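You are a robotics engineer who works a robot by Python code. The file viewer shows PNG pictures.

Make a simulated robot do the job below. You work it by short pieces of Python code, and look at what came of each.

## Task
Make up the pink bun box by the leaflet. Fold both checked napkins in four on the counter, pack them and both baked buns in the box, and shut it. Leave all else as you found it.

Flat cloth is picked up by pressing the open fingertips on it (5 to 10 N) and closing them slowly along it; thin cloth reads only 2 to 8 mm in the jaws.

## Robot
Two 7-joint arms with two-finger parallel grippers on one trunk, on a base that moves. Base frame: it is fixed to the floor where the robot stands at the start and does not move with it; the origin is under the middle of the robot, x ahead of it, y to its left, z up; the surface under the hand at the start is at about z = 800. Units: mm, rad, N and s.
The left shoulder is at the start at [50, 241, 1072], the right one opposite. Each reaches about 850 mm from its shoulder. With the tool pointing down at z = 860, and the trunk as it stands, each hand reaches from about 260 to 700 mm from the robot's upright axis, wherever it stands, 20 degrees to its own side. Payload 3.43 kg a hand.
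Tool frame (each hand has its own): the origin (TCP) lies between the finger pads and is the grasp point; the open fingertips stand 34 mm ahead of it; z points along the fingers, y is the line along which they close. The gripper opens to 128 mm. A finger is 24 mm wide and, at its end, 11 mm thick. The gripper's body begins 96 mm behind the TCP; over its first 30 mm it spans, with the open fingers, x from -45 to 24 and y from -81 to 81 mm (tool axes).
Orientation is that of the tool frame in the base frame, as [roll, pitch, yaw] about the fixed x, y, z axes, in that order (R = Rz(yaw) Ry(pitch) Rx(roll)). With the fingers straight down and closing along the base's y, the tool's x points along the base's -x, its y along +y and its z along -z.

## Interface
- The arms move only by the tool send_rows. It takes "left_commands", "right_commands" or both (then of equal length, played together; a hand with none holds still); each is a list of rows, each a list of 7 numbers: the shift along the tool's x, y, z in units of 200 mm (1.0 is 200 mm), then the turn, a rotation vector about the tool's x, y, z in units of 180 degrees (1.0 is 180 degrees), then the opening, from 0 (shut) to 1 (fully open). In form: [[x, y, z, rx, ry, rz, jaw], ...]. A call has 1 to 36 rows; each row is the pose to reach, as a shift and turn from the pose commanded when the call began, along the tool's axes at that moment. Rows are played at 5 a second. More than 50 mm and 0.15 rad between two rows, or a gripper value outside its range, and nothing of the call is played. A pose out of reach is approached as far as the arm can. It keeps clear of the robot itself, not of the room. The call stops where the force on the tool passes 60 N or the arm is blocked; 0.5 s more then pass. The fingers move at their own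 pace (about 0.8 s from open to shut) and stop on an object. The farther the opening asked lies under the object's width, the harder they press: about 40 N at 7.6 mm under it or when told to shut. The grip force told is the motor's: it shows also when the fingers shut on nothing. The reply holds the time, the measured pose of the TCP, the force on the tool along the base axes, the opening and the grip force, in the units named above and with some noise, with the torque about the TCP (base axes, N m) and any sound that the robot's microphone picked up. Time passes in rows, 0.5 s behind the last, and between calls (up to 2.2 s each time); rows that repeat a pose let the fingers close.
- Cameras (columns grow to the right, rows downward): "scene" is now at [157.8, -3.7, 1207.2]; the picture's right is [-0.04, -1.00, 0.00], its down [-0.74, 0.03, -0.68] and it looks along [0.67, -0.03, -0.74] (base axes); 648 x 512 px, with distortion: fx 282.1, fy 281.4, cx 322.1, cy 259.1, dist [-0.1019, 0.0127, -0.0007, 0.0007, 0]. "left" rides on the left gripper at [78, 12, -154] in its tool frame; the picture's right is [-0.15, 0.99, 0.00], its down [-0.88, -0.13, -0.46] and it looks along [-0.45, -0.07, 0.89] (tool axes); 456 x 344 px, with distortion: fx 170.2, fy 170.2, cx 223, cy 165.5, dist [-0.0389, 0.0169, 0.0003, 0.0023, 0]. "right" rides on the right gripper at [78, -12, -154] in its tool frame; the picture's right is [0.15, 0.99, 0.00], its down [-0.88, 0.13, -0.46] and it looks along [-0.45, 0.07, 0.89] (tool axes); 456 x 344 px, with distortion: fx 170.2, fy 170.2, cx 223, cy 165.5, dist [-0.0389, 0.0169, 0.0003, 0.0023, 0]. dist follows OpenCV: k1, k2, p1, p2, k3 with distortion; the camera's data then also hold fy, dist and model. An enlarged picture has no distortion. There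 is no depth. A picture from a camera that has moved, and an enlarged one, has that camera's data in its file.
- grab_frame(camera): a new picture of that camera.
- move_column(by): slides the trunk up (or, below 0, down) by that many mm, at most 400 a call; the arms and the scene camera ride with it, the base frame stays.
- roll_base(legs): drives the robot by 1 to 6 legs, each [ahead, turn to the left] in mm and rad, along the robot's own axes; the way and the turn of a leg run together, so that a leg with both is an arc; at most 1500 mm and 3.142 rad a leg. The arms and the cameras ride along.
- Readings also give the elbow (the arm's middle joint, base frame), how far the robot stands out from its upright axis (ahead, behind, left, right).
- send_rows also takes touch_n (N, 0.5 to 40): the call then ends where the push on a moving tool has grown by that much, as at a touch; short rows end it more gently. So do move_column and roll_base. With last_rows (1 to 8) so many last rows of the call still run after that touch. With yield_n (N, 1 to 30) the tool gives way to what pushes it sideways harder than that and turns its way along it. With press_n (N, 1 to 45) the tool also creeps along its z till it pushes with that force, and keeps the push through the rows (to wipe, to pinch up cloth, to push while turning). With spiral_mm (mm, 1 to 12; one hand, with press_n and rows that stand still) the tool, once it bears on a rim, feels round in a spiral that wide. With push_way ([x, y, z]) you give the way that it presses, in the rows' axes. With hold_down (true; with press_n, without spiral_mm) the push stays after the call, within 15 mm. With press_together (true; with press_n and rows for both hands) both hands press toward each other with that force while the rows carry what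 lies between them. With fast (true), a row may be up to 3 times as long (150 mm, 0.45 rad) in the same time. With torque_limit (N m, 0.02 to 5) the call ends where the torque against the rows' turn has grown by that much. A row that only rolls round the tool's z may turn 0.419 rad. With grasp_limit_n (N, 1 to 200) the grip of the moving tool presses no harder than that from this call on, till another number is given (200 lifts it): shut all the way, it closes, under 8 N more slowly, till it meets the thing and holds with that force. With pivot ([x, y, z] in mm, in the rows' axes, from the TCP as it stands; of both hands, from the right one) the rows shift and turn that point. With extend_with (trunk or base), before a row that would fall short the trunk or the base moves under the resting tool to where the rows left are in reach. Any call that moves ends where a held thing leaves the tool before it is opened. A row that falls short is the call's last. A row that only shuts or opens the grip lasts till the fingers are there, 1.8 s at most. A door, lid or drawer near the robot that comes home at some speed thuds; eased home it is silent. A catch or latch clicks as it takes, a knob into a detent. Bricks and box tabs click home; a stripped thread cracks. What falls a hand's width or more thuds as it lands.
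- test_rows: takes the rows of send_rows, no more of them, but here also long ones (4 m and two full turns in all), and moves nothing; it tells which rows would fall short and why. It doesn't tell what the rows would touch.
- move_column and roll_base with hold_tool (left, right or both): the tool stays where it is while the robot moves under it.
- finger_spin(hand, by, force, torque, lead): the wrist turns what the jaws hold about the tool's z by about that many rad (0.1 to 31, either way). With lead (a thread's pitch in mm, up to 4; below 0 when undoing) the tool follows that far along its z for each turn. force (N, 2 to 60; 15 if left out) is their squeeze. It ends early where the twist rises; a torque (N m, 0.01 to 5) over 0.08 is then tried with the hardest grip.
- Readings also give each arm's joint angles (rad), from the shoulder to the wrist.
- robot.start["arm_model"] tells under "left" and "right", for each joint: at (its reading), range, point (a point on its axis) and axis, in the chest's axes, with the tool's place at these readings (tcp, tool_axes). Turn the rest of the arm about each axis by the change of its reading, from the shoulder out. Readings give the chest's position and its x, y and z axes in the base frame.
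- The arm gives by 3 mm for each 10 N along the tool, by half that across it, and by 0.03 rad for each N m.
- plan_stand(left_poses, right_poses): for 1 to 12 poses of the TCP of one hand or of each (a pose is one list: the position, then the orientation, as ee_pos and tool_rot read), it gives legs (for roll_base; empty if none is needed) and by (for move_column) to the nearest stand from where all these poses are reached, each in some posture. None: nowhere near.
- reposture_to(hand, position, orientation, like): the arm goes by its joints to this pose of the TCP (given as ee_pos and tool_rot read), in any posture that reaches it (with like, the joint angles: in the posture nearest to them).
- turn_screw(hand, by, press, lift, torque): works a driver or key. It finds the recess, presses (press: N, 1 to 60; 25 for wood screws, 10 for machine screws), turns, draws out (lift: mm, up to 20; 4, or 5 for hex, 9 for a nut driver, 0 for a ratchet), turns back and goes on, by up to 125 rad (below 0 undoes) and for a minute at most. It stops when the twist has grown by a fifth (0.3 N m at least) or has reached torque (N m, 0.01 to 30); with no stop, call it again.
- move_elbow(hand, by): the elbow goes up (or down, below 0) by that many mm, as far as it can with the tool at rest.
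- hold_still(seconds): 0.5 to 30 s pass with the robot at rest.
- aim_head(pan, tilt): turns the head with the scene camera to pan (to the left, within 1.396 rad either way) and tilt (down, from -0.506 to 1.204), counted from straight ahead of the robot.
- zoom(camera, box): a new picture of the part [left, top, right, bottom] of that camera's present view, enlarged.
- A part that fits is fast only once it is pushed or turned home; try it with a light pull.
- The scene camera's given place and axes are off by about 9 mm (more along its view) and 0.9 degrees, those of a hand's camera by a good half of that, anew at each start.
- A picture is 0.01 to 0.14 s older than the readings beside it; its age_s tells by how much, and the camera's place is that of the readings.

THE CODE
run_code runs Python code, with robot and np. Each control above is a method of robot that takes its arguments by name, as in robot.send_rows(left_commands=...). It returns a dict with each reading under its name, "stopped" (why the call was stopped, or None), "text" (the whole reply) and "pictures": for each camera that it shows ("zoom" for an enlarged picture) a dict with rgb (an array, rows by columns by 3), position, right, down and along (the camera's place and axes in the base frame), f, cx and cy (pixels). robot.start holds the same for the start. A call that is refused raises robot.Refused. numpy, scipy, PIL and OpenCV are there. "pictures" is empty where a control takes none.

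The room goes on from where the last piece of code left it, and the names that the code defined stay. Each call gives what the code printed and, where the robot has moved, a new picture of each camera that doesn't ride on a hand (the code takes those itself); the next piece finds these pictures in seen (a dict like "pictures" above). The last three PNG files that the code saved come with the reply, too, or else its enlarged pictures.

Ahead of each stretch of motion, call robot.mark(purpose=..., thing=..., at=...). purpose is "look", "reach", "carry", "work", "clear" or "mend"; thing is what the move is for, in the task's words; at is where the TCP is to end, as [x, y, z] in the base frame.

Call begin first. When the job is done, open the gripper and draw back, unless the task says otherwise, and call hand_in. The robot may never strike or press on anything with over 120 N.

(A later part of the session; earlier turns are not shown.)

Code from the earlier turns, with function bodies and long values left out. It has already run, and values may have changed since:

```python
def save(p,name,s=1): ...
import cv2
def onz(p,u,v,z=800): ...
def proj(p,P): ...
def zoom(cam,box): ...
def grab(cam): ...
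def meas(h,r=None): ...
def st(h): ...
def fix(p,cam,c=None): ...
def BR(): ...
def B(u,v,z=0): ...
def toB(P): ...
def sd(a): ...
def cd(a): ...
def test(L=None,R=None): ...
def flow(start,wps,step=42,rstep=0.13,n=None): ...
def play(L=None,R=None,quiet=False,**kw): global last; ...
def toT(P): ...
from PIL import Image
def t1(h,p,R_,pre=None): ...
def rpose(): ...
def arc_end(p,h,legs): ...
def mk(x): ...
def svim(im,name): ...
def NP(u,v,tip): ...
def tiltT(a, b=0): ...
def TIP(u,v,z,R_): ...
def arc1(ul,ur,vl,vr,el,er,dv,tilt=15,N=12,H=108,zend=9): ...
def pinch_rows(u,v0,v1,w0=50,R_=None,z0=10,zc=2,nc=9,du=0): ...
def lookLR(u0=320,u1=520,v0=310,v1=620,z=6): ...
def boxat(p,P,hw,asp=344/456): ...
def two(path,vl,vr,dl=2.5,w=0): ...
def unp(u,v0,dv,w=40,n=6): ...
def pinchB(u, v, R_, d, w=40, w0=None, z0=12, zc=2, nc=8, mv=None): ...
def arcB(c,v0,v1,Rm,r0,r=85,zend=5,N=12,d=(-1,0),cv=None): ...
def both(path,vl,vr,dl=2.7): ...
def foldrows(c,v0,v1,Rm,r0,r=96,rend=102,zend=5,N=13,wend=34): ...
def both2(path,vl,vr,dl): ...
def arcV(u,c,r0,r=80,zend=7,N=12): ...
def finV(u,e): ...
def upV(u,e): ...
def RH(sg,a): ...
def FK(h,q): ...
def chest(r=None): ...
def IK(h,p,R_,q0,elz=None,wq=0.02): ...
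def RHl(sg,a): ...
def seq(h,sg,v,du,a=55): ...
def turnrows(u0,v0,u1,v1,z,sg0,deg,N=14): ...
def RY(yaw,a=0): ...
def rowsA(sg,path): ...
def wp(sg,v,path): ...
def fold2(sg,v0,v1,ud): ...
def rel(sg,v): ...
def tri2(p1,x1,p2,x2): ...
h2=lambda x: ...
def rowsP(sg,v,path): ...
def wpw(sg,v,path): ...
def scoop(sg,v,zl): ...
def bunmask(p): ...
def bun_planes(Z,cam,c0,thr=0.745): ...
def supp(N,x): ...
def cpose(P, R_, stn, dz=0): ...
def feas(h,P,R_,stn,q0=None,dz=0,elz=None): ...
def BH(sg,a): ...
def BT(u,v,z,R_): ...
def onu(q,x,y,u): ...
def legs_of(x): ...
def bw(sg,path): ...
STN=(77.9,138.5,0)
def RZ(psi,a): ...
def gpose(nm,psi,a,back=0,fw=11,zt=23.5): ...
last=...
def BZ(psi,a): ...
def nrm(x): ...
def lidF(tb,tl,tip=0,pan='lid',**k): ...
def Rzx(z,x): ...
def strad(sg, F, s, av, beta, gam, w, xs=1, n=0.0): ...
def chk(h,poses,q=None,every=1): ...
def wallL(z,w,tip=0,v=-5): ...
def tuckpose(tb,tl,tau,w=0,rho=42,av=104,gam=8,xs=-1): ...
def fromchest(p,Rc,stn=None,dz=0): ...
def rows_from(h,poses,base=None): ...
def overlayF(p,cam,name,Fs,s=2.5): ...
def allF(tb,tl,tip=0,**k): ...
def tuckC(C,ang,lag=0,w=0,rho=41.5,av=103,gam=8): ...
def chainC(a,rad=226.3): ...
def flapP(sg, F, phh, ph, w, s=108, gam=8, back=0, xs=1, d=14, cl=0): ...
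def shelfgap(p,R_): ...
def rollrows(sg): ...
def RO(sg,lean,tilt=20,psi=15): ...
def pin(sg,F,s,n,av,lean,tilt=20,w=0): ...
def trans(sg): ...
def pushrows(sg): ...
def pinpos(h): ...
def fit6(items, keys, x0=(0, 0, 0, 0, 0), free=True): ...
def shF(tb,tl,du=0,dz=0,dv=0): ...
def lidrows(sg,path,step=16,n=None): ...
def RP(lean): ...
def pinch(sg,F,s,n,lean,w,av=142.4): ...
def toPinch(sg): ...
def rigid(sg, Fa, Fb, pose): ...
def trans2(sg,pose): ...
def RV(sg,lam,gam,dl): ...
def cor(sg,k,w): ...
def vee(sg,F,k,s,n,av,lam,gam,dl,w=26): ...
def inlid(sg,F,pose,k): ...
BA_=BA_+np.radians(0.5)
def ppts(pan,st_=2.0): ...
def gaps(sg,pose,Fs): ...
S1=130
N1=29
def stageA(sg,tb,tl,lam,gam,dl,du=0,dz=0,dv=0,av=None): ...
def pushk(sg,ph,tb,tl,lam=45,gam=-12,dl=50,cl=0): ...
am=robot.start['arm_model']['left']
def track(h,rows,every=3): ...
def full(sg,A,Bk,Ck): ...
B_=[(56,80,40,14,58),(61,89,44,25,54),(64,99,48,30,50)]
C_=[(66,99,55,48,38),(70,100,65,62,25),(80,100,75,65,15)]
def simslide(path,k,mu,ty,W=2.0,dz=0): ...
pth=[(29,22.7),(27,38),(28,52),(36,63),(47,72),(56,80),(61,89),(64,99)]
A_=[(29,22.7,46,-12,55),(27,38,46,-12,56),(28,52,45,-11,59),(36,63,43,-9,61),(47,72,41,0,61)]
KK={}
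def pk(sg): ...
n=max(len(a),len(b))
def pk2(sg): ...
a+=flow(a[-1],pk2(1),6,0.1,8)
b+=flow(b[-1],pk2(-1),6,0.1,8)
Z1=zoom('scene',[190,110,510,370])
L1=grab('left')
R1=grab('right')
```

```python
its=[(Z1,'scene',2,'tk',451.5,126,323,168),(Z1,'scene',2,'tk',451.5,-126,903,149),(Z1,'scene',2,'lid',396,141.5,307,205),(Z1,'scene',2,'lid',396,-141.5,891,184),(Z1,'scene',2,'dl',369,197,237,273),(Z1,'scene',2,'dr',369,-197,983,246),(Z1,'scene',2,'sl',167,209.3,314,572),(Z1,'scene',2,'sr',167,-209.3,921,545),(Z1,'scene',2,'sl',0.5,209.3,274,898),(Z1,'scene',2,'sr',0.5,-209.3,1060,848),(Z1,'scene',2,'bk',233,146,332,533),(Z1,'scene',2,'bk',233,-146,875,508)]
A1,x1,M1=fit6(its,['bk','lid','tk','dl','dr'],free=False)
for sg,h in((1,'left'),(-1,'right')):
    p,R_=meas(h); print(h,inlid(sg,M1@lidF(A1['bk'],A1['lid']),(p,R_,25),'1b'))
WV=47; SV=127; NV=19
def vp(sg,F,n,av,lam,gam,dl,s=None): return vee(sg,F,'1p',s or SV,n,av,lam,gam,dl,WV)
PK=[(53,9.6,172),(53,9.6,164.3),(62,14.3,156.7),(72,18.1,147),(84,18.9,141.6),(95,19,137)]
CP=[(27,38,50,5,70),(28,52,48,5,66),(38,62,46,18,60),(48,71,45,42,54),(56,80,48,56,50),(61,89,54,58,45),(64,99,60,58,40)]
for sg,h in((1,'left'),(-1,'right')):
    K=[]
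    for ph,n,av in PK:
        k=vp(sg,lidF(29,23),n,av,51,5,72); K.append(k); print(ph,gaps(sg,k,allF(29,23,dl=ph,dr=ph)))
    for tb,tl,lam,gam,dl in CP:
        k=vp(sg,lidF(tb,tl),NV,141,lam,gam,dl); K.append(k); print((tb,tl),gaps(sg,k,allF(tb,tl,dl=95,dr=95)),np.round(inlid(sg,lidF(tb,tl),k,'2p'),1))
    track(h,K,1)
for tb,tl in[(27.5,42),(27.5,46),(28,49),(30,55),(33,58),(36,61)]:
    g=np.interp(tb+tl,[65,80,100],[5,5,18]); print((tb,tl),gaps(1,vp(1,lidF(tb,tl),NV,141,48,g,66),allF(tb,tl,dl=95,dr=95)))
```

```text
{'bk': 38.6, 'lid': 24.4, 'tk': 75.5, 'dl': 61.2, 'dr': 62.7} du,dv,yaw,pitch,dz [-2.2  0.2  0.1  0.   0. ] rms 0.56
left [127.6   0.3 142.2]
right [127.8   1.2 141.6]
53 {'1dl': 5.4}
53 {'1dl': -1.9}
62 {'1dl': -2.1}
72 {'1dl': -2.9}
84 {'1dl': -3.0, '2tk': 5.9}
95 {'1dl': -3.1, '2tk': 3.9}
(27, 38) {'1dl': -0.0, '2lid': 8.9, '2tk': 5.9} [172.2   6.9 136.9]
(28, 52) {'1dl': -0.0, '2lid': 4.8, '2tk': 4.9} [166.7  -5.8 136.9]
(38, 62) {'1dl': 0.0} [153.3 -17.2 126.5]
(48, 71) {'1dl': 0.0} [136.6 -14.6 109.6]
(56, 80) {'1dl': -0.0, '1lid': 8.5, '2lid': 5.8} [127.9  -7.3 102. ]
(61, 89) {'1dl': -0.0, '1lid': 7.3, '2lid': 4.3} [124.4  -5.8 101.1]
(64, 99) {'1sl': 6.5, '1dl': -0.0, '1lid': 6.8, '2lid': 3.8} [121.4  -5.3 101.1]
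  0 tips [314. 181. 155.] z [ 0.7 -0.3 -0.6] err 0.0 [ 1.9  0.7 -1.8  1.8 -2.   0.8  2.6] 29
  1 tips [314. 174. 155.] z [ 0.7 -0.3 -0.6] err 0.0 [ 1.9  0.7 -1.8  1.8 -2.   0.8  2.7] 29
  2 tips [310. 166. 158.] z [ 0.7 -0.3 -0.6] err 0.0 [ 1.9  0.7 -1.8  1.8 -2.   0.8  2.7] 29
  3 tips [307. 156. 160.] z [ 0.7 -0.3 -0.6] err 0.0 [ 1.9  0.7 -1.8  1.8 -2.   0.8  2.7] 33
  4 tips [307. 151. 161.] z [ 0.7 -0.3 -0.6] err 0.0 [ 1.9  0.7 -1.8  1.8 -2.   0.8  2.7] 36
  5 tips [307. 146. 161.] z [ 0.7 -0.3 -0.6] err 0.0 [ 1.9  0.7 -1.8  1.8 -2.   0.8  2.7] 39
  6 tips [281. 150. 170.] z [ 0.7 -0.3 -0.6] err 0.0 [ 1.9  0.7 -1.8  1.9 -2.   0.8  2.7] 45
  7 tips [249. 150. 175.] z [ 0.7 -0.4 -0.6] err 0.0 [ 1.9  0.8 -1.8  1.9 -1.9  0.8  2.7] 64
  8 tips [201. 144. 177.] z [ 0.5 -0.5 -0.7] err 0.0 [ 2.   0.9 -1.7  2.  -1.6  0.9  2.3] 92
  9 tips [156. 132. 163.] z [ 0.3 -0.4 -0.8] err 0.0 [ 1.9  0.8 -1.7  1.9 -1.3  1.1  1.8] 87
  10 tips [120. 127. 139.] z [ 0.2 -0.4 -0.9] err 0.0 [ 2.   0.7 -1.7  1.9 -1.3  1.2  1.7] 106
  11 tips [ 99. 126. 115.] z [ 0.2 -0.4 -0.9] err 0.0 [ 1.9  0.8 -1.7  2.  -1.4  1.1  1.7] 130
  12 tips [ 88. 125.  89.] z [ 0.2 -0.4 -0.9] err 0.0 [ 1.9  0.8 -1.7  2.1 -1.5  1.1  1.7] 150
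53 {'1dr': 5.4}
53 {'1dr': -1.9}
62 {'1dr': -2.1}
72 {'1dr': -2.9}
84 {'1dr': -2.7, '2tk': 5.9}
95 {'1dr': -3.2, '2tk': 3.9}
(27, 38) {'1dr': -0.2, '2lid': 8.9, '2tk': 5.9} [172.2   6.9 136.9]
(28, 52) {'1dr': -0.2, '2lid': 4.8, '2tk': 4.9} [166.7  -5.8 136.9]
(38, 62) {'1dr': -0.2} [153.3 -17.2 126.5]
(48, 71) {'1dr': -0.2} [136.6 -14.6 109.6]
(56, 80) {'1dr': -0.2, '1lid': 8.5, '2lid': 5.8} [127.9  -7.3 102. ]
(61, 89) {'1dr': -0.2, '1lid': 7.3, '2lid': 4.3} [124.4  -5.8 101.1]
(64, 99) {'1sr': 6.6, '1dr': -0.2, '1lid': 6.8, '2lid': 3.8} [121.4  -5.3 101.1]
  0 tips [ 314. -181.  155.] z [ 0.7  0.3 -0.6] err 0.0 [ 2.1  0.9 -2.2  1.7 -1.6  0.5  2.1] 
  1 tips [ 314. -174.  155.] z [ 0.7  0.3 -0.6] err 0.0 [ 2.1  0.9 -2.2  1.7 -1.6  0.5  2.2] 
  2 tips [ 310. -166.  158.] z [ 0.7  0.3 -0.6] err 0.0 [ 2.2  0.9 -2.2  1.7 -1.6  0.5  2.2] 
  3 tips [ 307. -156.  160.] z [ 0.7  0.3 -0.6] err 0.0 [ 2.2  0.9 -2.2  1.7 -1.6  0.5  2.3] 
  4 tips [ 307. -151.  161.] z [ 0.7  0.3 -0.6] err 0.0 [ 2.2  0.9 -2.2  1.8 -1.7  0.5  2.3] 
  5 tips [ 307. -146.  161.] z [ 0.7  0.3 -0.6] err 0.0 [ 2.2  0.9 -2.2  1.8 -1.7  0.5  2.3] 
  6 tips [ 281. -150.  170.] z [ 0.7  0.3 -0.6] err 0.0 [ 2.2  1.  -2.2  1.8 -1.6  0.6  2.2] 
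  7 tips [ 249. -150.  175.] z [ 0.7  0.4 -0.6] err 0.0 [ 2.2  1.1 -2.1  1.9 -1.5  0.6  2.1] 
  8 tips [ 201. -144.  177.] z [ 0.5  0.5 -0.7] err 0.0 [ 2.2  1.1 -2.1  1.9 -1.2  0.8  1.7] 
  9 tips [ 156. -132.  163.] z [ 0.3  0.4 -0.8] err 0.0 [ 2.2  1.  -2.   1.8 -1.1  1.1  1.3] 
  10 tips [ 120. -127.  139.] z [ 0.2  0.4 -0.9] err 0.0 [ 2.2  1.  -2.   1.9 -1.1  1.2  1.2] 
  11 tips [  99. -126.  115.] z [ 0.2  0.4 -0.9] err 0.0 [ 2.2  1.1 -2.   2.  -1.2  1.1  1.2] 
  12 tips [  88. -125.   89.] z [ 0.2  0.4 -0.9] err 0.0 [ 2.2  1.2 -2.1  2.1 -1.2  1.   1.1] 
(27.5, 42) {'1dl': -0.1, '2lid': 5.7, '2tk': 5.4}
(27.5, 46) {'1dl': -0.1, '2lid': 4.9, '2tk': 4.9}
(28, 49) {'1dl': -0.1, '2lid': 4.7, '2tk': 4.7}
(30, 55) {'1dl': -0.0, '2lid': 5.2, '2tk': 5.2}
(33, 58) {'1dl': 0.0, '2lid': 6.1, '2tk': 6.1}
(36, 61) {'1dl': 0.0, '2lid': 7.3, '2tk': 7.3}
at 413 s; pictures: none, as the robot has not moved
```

```python
BO=B(-2.2,0.2,0); BA_=BA_+np.radians(0.1); WV=49
def rk(sg): return [vee(sg,lidF(29,23),'1b',128,27,152,46,-11,56),vee(sg,lidF(29,23),'1b',124,20,169,48,-6,61,30),vp(sg,lidF(29,23),10,172,51,5,72)]
a=flow(st('left'),rk(1),12,0.1); b=flow(st('right'),rk(-1),12,0.1); n=max(len(a),len(b)); a=flow(st('left'),rk(1),12,0.1,n); b=flow(st('right'),rk(-1),12,0.1,n)
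print(n,min(shelfgap(r[0],r[1]) for r in a),[gaps(1,r,allF(29,23)) for r in a])
robot.mark(purpose='mend',thing='side flaps of the box lid',at=list(map(float,a[-1][0])))
r=play(a,b)
Z1=zoom('scene',[190,110,510,370]); L1=grab('left'); R1=grab('right')
overlayF(Z1,'scene','o.png',allF(29,23),2)
svim(np.hstack([overlayF(L1,'left',None,allF(29,23),2),overlayF(R1,'right',None,allF(29,23),2)]),'h.png')
```

```text
7 29.141087461887647 [{'1dl': -7.5}, {'1dl': -8.6}, {'1dl': 1.8}, {'1dl': 6.1}, {'1dl': 8.3}, {'1dl': 7.0}, {'1dl': 5.3}]
t 414.7 stopped: None
  left [744.1 143.1 977.1] [128.4   7.5  64.1] F [3.2, 2.6, -1.8] T [-0.25, 0.16, -0.33] w 48.6 g 0.1 q [1.91, 0.75, -1.86, 1.78, -2.03, 0.78, 2.66] el [449.0, 507.0, 1148.0]
  right [ 686.1 -235.7  977.6] [-128.6    7.5  -81.6] F [2.1, -0.8, 0.7] T [-0.17, 0.3, -0.02] w 49.1 g 0.0 q [2.12, 0.97, -2.16, 1.7, -1.59, 0.55, 2.12] el [230.0, -394.0, 1164.0]
  > left joints allow a turn about the tool's z of: [6.109, -0.349]
  > right joints allow a turn about the tool's z of: [0.873, -5.061]
at 415 s; pictures: scene, o.png, h.png
```

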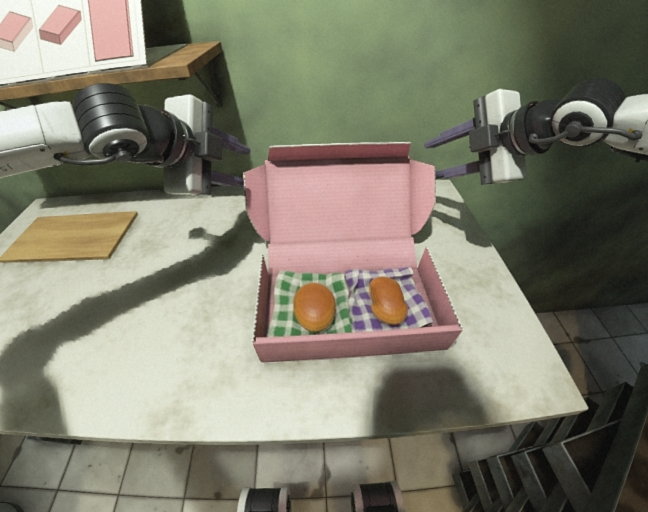

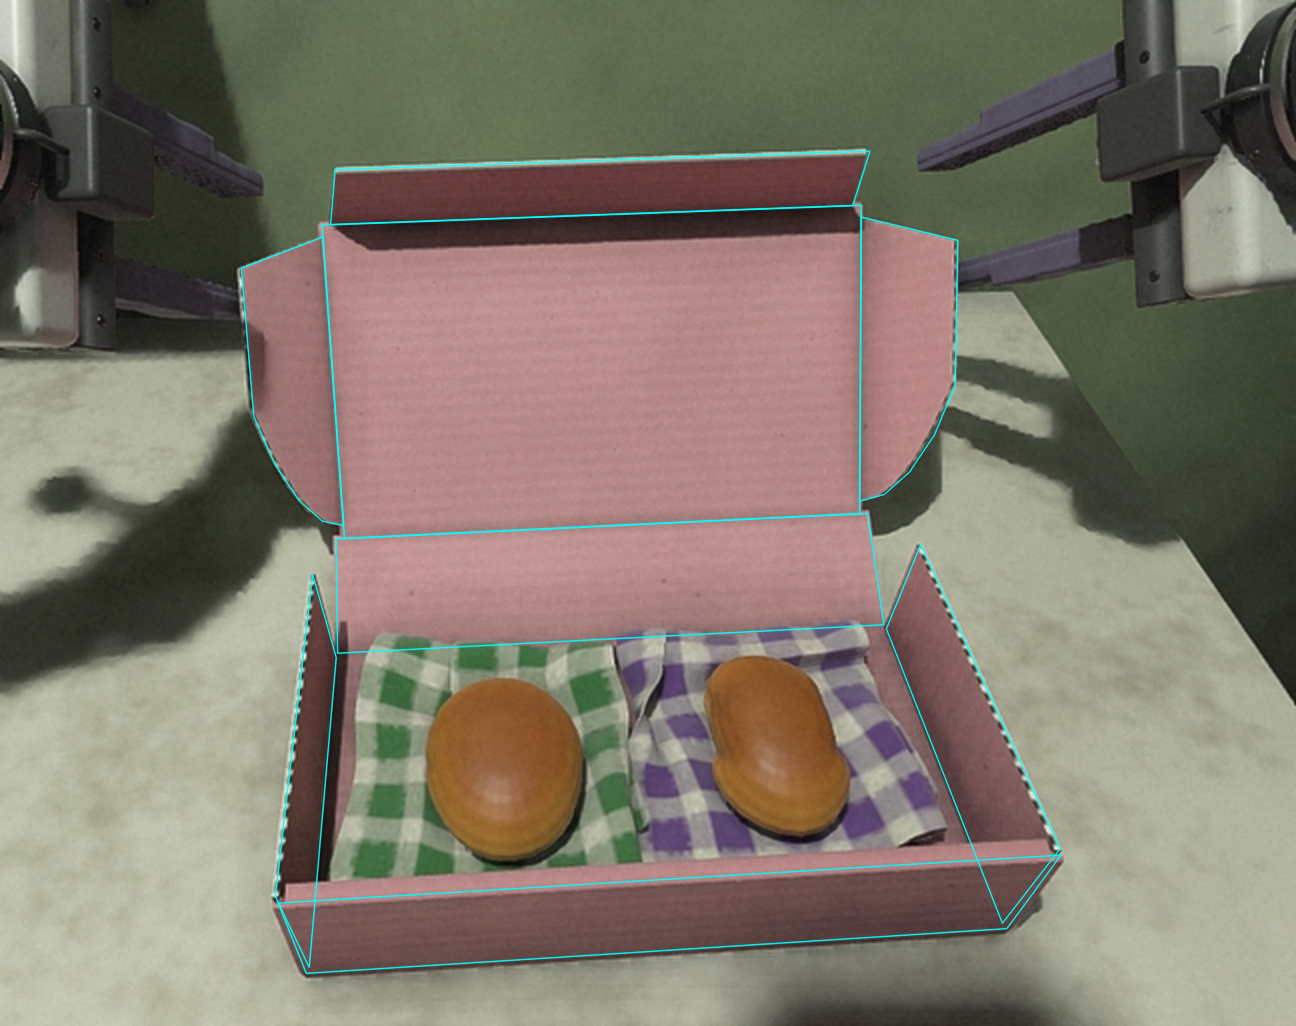

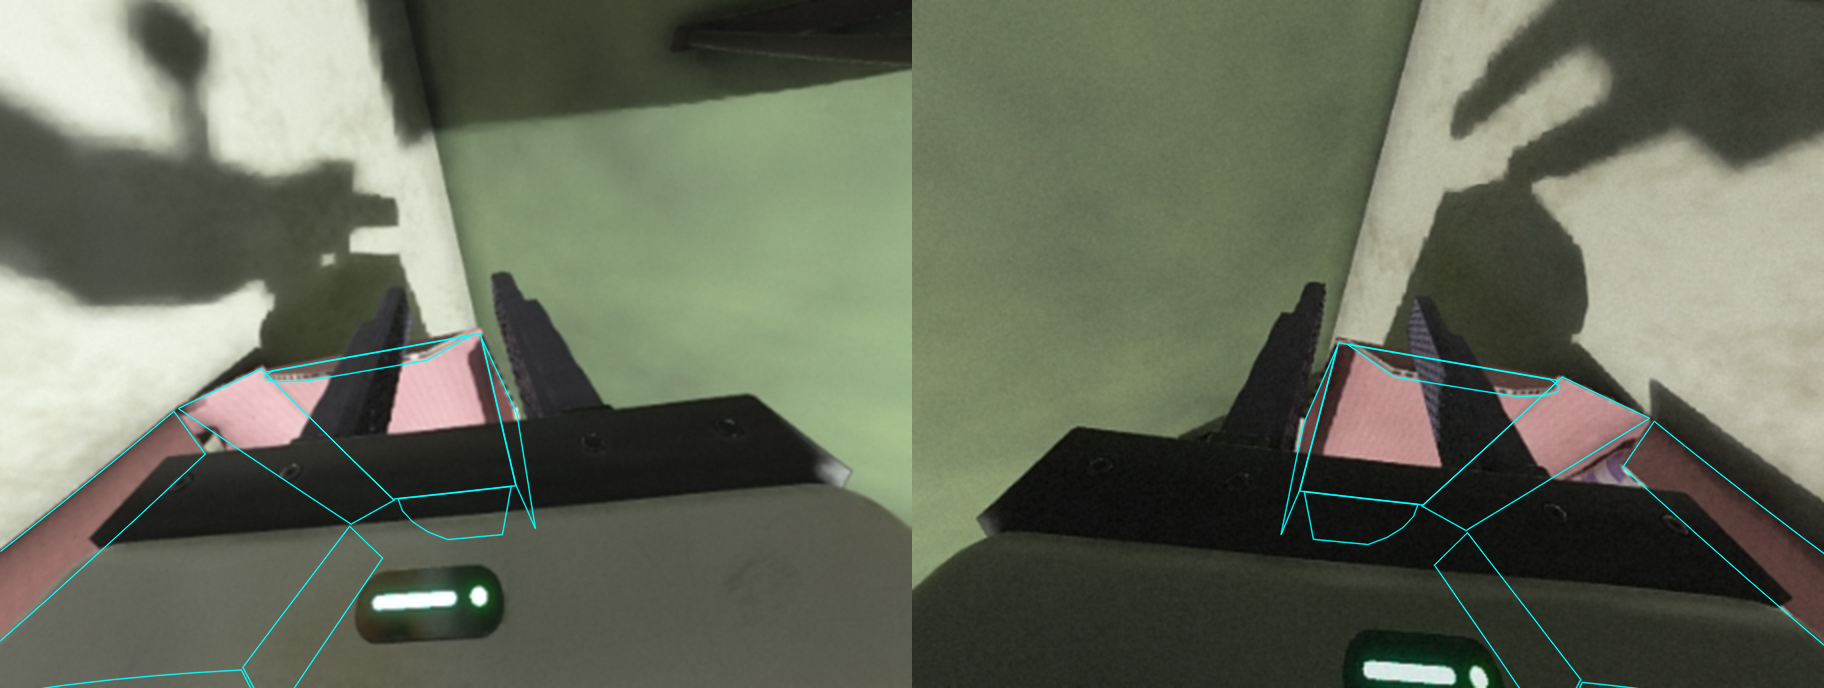

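```python
def pk3(sg): return [vp(sg,lidF(tb,tl),n,av,51,5,72) for tb,tl,n,av in[(29,23,10,164.3),(29,23,14.3,156.7),(29,23.3,18.1,147),(28.6,24.8,18.9,141.6),(28.2,26.8,19,137.3)]]
a=flow(st('left'),pk3(1),5,0.1,10); b=flow(st('right'),pk3(-1),5,0.1,10)
robot.mark(purpose='work',thing='side flaps of the box lid',at=list(map(float,a[-1][0])))
r=play(a,b)
def look(tb,tl,box=[190,110,510,370],M=np.eye(4),**k):
    global Z1,L1,R1
    Z1=zoom('scene',box); L1=grab('left'); R1=grab('right'); Fs={n:M@F for n,F in allF(tb,tl,**k).items()}
    overlayF(Z1,'scene','o.png',Fs,2)
    svim(np.hstack([overlayF(L1,'left',None,Fs,2),overlayF(R1,'right',None,Fs,2)]),'h.png')
    for sg,h in((1,'left'),(-1,'right')):
        p,R_=meas(h); print(h,'pad corner',inlid(sg,M@lidF(tb,tl),(p,R_,last[h+'_width']),'1p'),'upper finger',inlid(sg,M@lidF(tb,tl),(p,R_,last[h+'_width']),'2p'))
look(28.2,26.8,dl=94,dr=94)
```

```text
t 417.2 stopped: None
  left [727.  110.  984.9] [128.4   7.6  64.1] F [2.7, 2.7, -1.0] T [-0.17, 0.13, -0.24] w 48.6 g 0.1 q [1.92, 0.67, -1.84, 1.8, -2.06, 0.84, 2.77] el [458.0, 486.0, 1158.0]
  right [ 679.1 -198.3  985.6] [-128.6    7.5  -81.5] F [1.4, -1.7, 0.6] T [-0.05, 0.16, 0.13] w 49.1 g 0.0 q [2.15, 0.93, -2.15, 1.78, -1.72, 0.57, 2.33] el [238.0, -387.0, 1174.0]
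  > left joints allow a turn about the tool's z of: [6.109, -0.349]
  > right joints allow a turn about the tool's z of: [0.698, -5.236]
left pad corner [127.1  18.8 136.9] upper finger [175.5  15.6 132.8]
right pad corner [127.2  19.5 135.5] upper finger [176.   16.1 131.2]
at 417 s; pictures: scene, o.png, h.png
```

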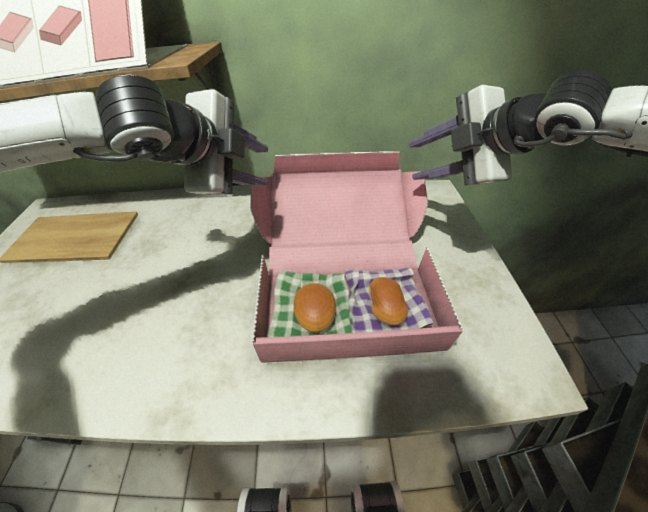

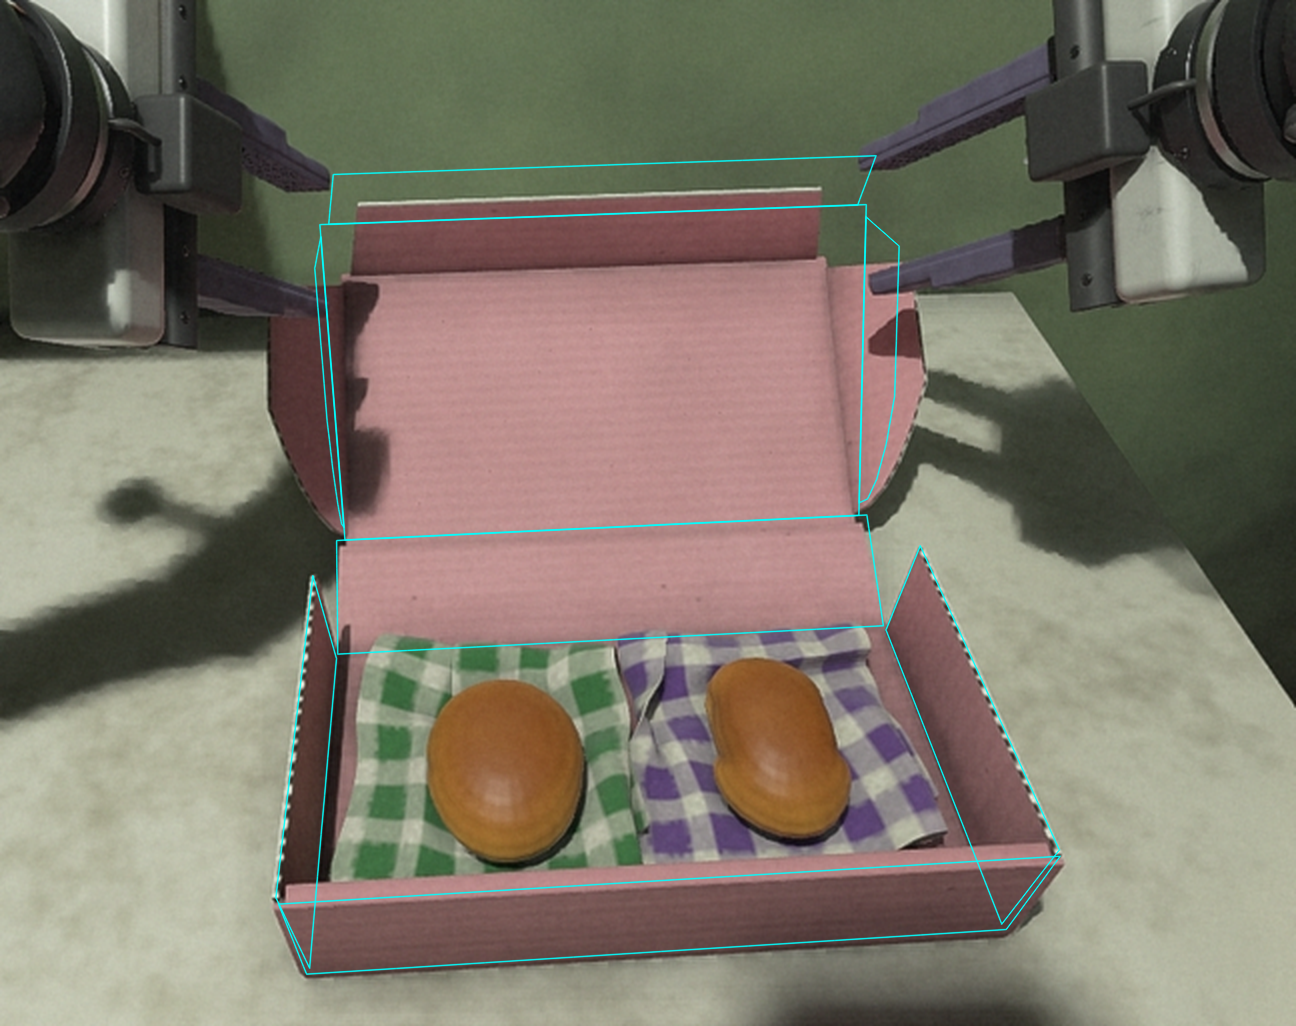

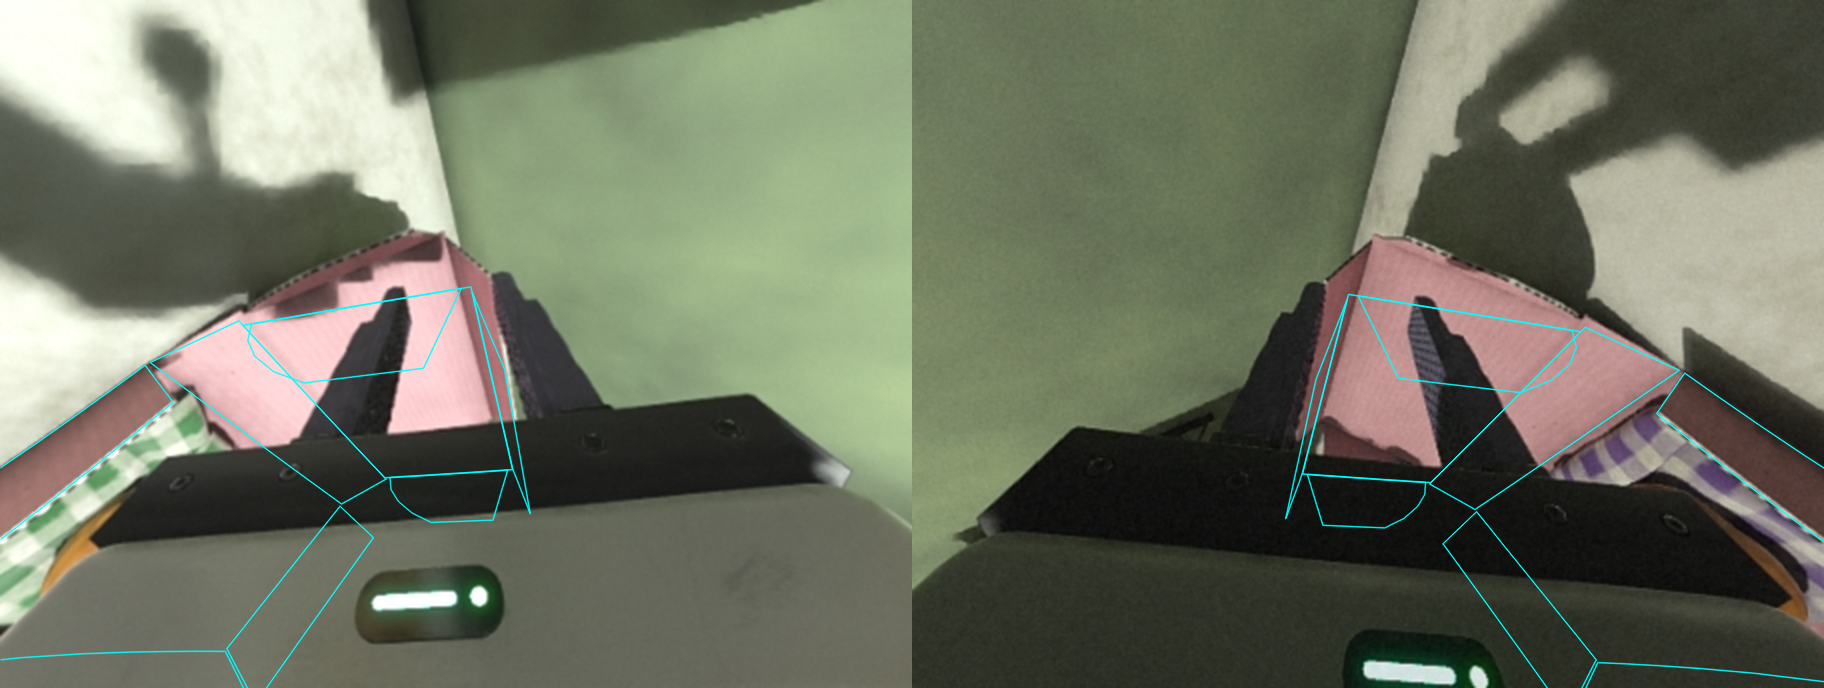

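```python
its=[(Z1,'scene',2,'tk',451.5,126,358,204),(Z1,'scene',2,'tk',451.5,-126,821,188),(Z1,'scene',2,'lid',396,141.5,343,275),(Z1,'scene',2,'lid',396,-141.5,826,258),(Z1,'scene',2,'dr',369,-197,916,293),(Z1,'scene',2,'dr',299,-197,926,378),(Z1,'scene',2,'dl',299,197,268,405),(Z1,'scene',2,'sl',167,209.3,313,575),(Z1,'scene',2,'sr',167,-209.3,921,548),(Z1,'scene',2,'sl',0.5,209.3,274,901),(Z1,'scene',2,'sr',0.5,-209.3,1060,851)]
A1,x1,M1=fit6(its,['bk','lid','tk','dl','dr'],free=False)
Fs={n:M1@F for n,F in allF(A1['bk'],A1['lid'],dl=A1['dl'],dr=A1['dr'],tk=A1['tk']).items()}
for sg,h in((1,'left'),(-1,'right')):
    p,R_=meas(h); print(h,inlid(sg,Fs['lid'],(p,R_,49),'1p'),inlid(sg,Fs['lid'],(p,R_,49),'2p'),gaps(sg,(p,R_,49),Fs))
def ovf(pic,cam,h,s=2):
    q=fix(pic,cam); im=np.array(Image.fromarray(pic['rgb']).resize((int(pic['rgb'].shape[1]*s),int(pic['rgb'].shape[0]*s)),Image.LANCZOS)); p,R_=meas(h); w=last[h+'_width']
    for s_ in(1,-1):
        C={(i,j,k):p+R_@np.array([12*i,s_*(w/2+11*j),34-80*k]) for i in(-1,1) for j in(0,1) for k in(0,1)}
        for a in C:
            for b in C:
                if a<b and sum(x!=y for x,y in zip(a,b))==1:
                    uv=(proj(q,[C[a],C[b]])+.5)*s-.5; cv2.polylines(im,[np.round(uv*8).astype(np.int32)],False,(0,255,255) if a[0]<0 and b[0]<0 else (255,255,0),1,cv2.LINE_AA,3)
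    return im
Za=zoom('scene',[395,110,485,200]); Zb=zoom('scene',[200,115,290,205])
svim(np.hstack([ovf(Zb,'scene','left',1.5),ovf(Za,'scene','right',1.5)]),'f.png')
svim(np.hstack([np.array(Image.fromarray(z['rgb']).resize((900,900),Image.LANCZOS)) for z in(Zb,Za)]),'g.png')
overlayF(Z1,'scene','o.png',Fs,2)
```

```text
{'bk': 19.7, 'lid': 11.7, 'tk': 78.1, 'dl': 52.4, 'dr': 51.4} du,dv,yaw,pitch,dz [-0.9  0.4 -0.3  0.   0. ] rms 4.24
left [110.2  77.2 137.8] [156.1  93.7 133.9] {}
right [111.2  77.3 134.6] [157.2  93.7 130.2] {}
at 417 s; pictures: f.png, g.png, o.png
```

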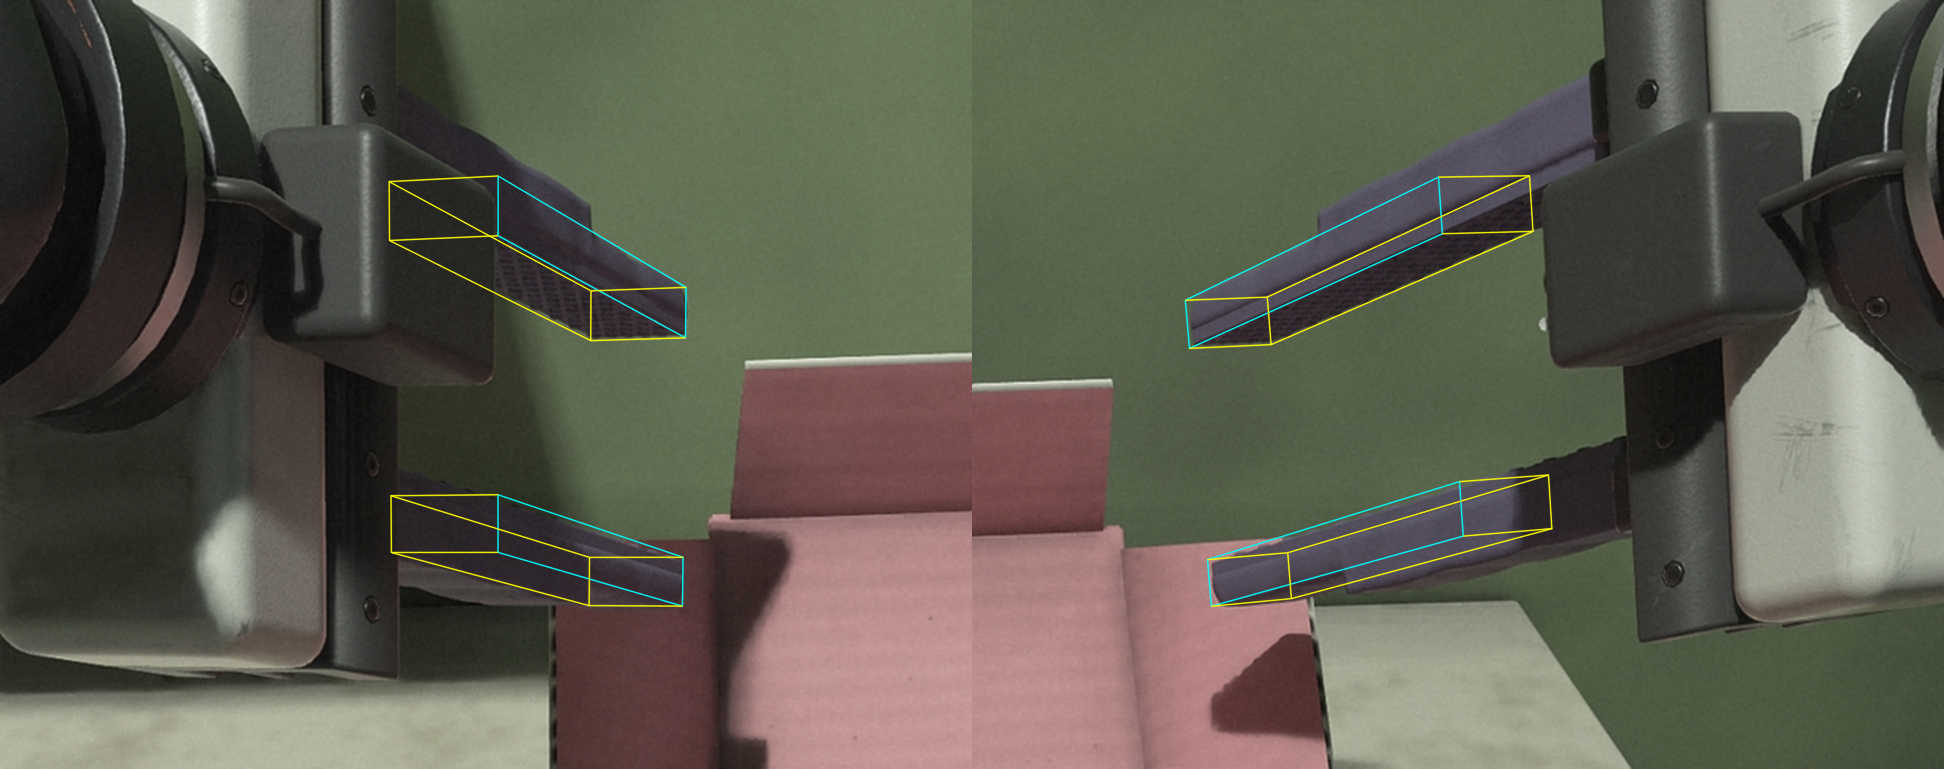

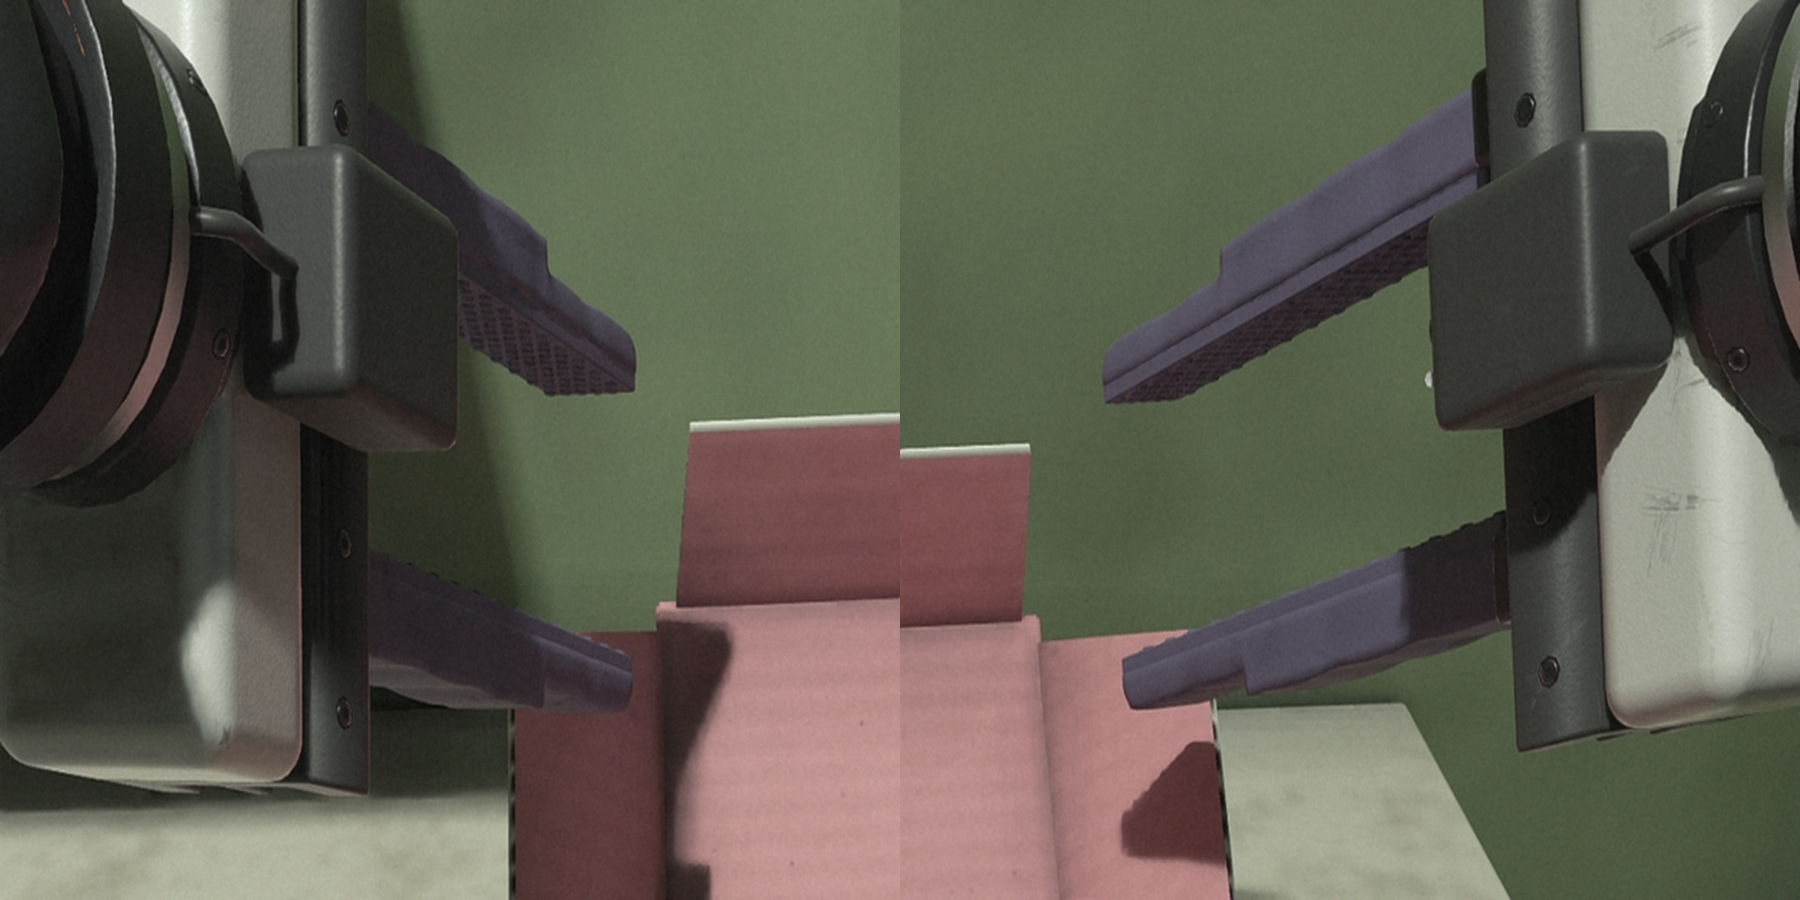

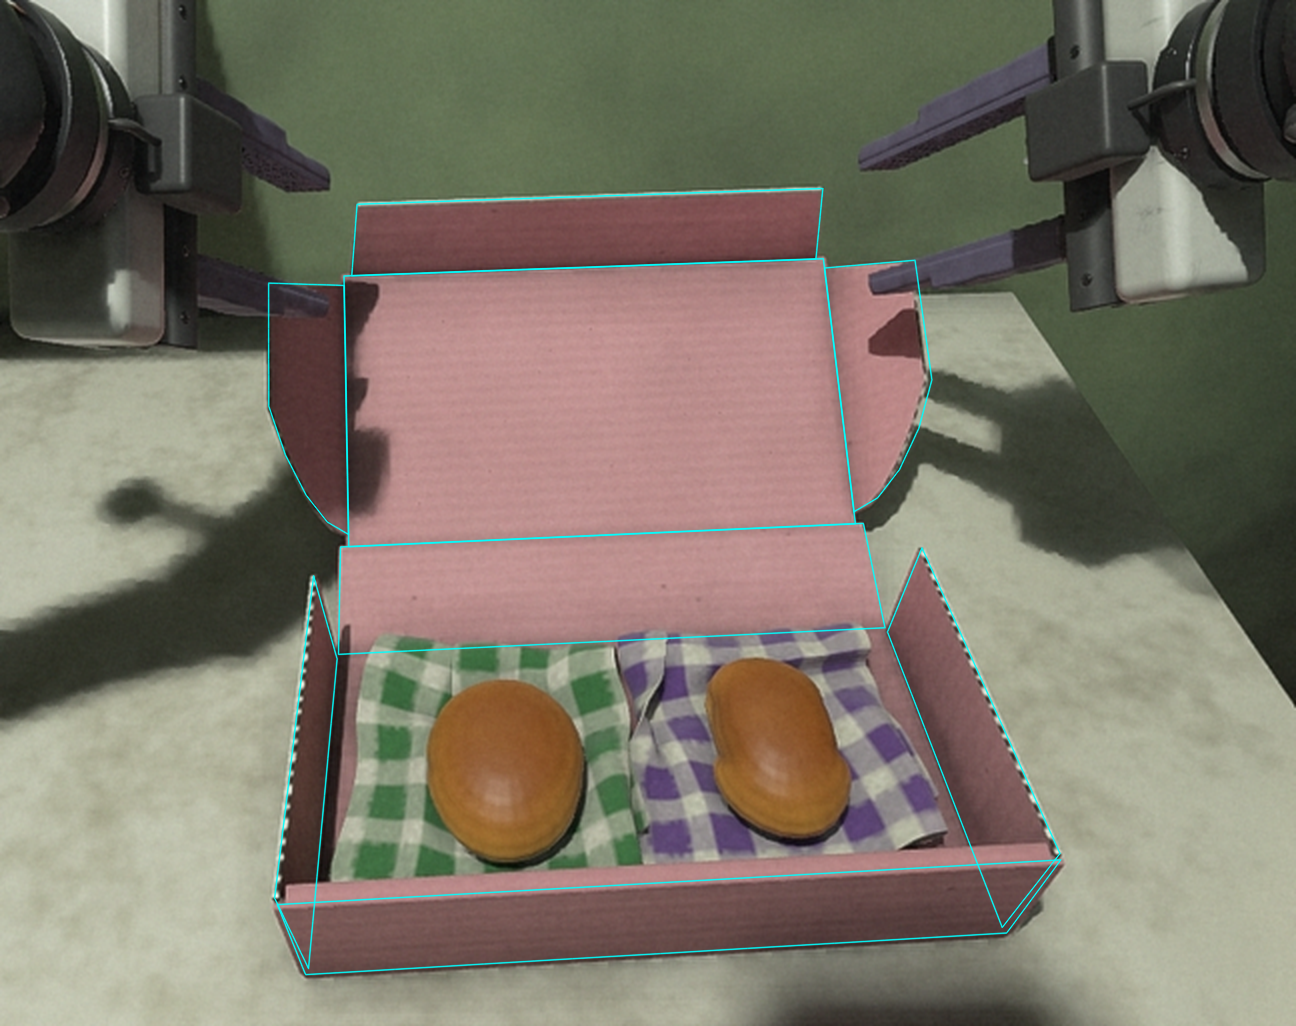

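```python
print(last['text'][:1500])
S0=grab('scene'); q=fix(S0,'scene')
for uv in[(136,212),(109,258),(38,217),(1,260)]: print(uv,np.round(toT(onz(q,*uv,812))))
its=[(Z1,'scene',2,'tk',451.5,126,358,204),(Z1,'scene',2,'tk',451.5,-126,821,188),(Z1,'scene',2,'lid',396,141.5,343,275),(Z1,'scene',2,'lid',396,-141.5,826,258),(Z1,'scene',2,'dr',369,-197,913,262),(Z1,'scene',2,'dl',369,197,269,285),(Z1,'scene',2,'dr',299,-197,926,378),(Z1,'scene',2,'dl',299,197,268,405),(Z1,'scene',2,'sl',167,209.3,313,575),(Z1,'scene',2,'sr',167,-209.3,921,548),(Z1,'scene',2,'sl',0.5,209.3,274,901),(Z1,'scene',2,'sr',0.5,-209.3,1060,851)]
A1,x1,M1=fit6(its,['bk','lid','tk','dl','dr'],free=False)
print(STN, toT(BO))
Zc=zoom('scene',[60,180,180,280]); save(Zc,'b.png',1.3)
```

```text
time_s: 417.2
left_ee_pos: [727.0, 110.0, 984.9]
left_tool_rot: [2.241, 0.133, 1.119]
left_force: [2.7, 2.7, -1.0]
left_ft_torque: [-0.17, 0.13, -0.24]
left_width: 48.6
left_finger_force: 0.1
left_joint angles: [1.923, 0.668, -1.843, 1.805, -2.063, 0.841, 2.77]
left_elbow: [458.0, 486.0, 1158.0]
right_ee_pos: [679.1, -198.3, 985.6]
right_tool_rot: [-2.245, 0.131, -1.422]
right_force: [1.4, -1.7, 0.6]
right_ft_torque: [-0.05, 0.16, 0.13]
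right_width: 49.1
right_finger_force: 0.0
right_joint angles: [2.147, 0.927, -2.152, 1.784, -1.719, 0.574, 2.325]
right_elbow: [238.0, -387.0, 1174.0]
left joints allow a turn about the tool's z of: [6.109, -0.349]
right joints allow a turn about the tool's z of: [0.698, -5.236]
trunk travel left (down, up): [-245.0, 156.0]
robot x, y, heading: [100.5, 123.2, -0.172]
stands out: [680.0, 280.0, 480.0, 550.0]
chest position: [99.2, 123.3, 1074.7]
chest axes: [[0.9855, -0.1699, 0.0], [0.1699, 0.9855, 0.0], [0.0, 0.0, 1.0]]
head pan, tilt: [-0.051, 0.829]
(136, 212) [807. 578.  12.]
(109, 258) [647. 572.  12.]
(38, 217) [815. 874.  12.]
(1, 260) [655. 865.  12.]
{'bk': 19.0, 'lid': 12.6, 'tk': 77.6, 'dl': 52.4, 'dr': 54.2} du,dv,yaw,pitch,dz [-0.8  0.4 -0.3  0.  -0. ] rms 0.80
(77.9, 138.5, 0) [423.3  70.9   0. ]
at 417 s; pictures: b.png
```

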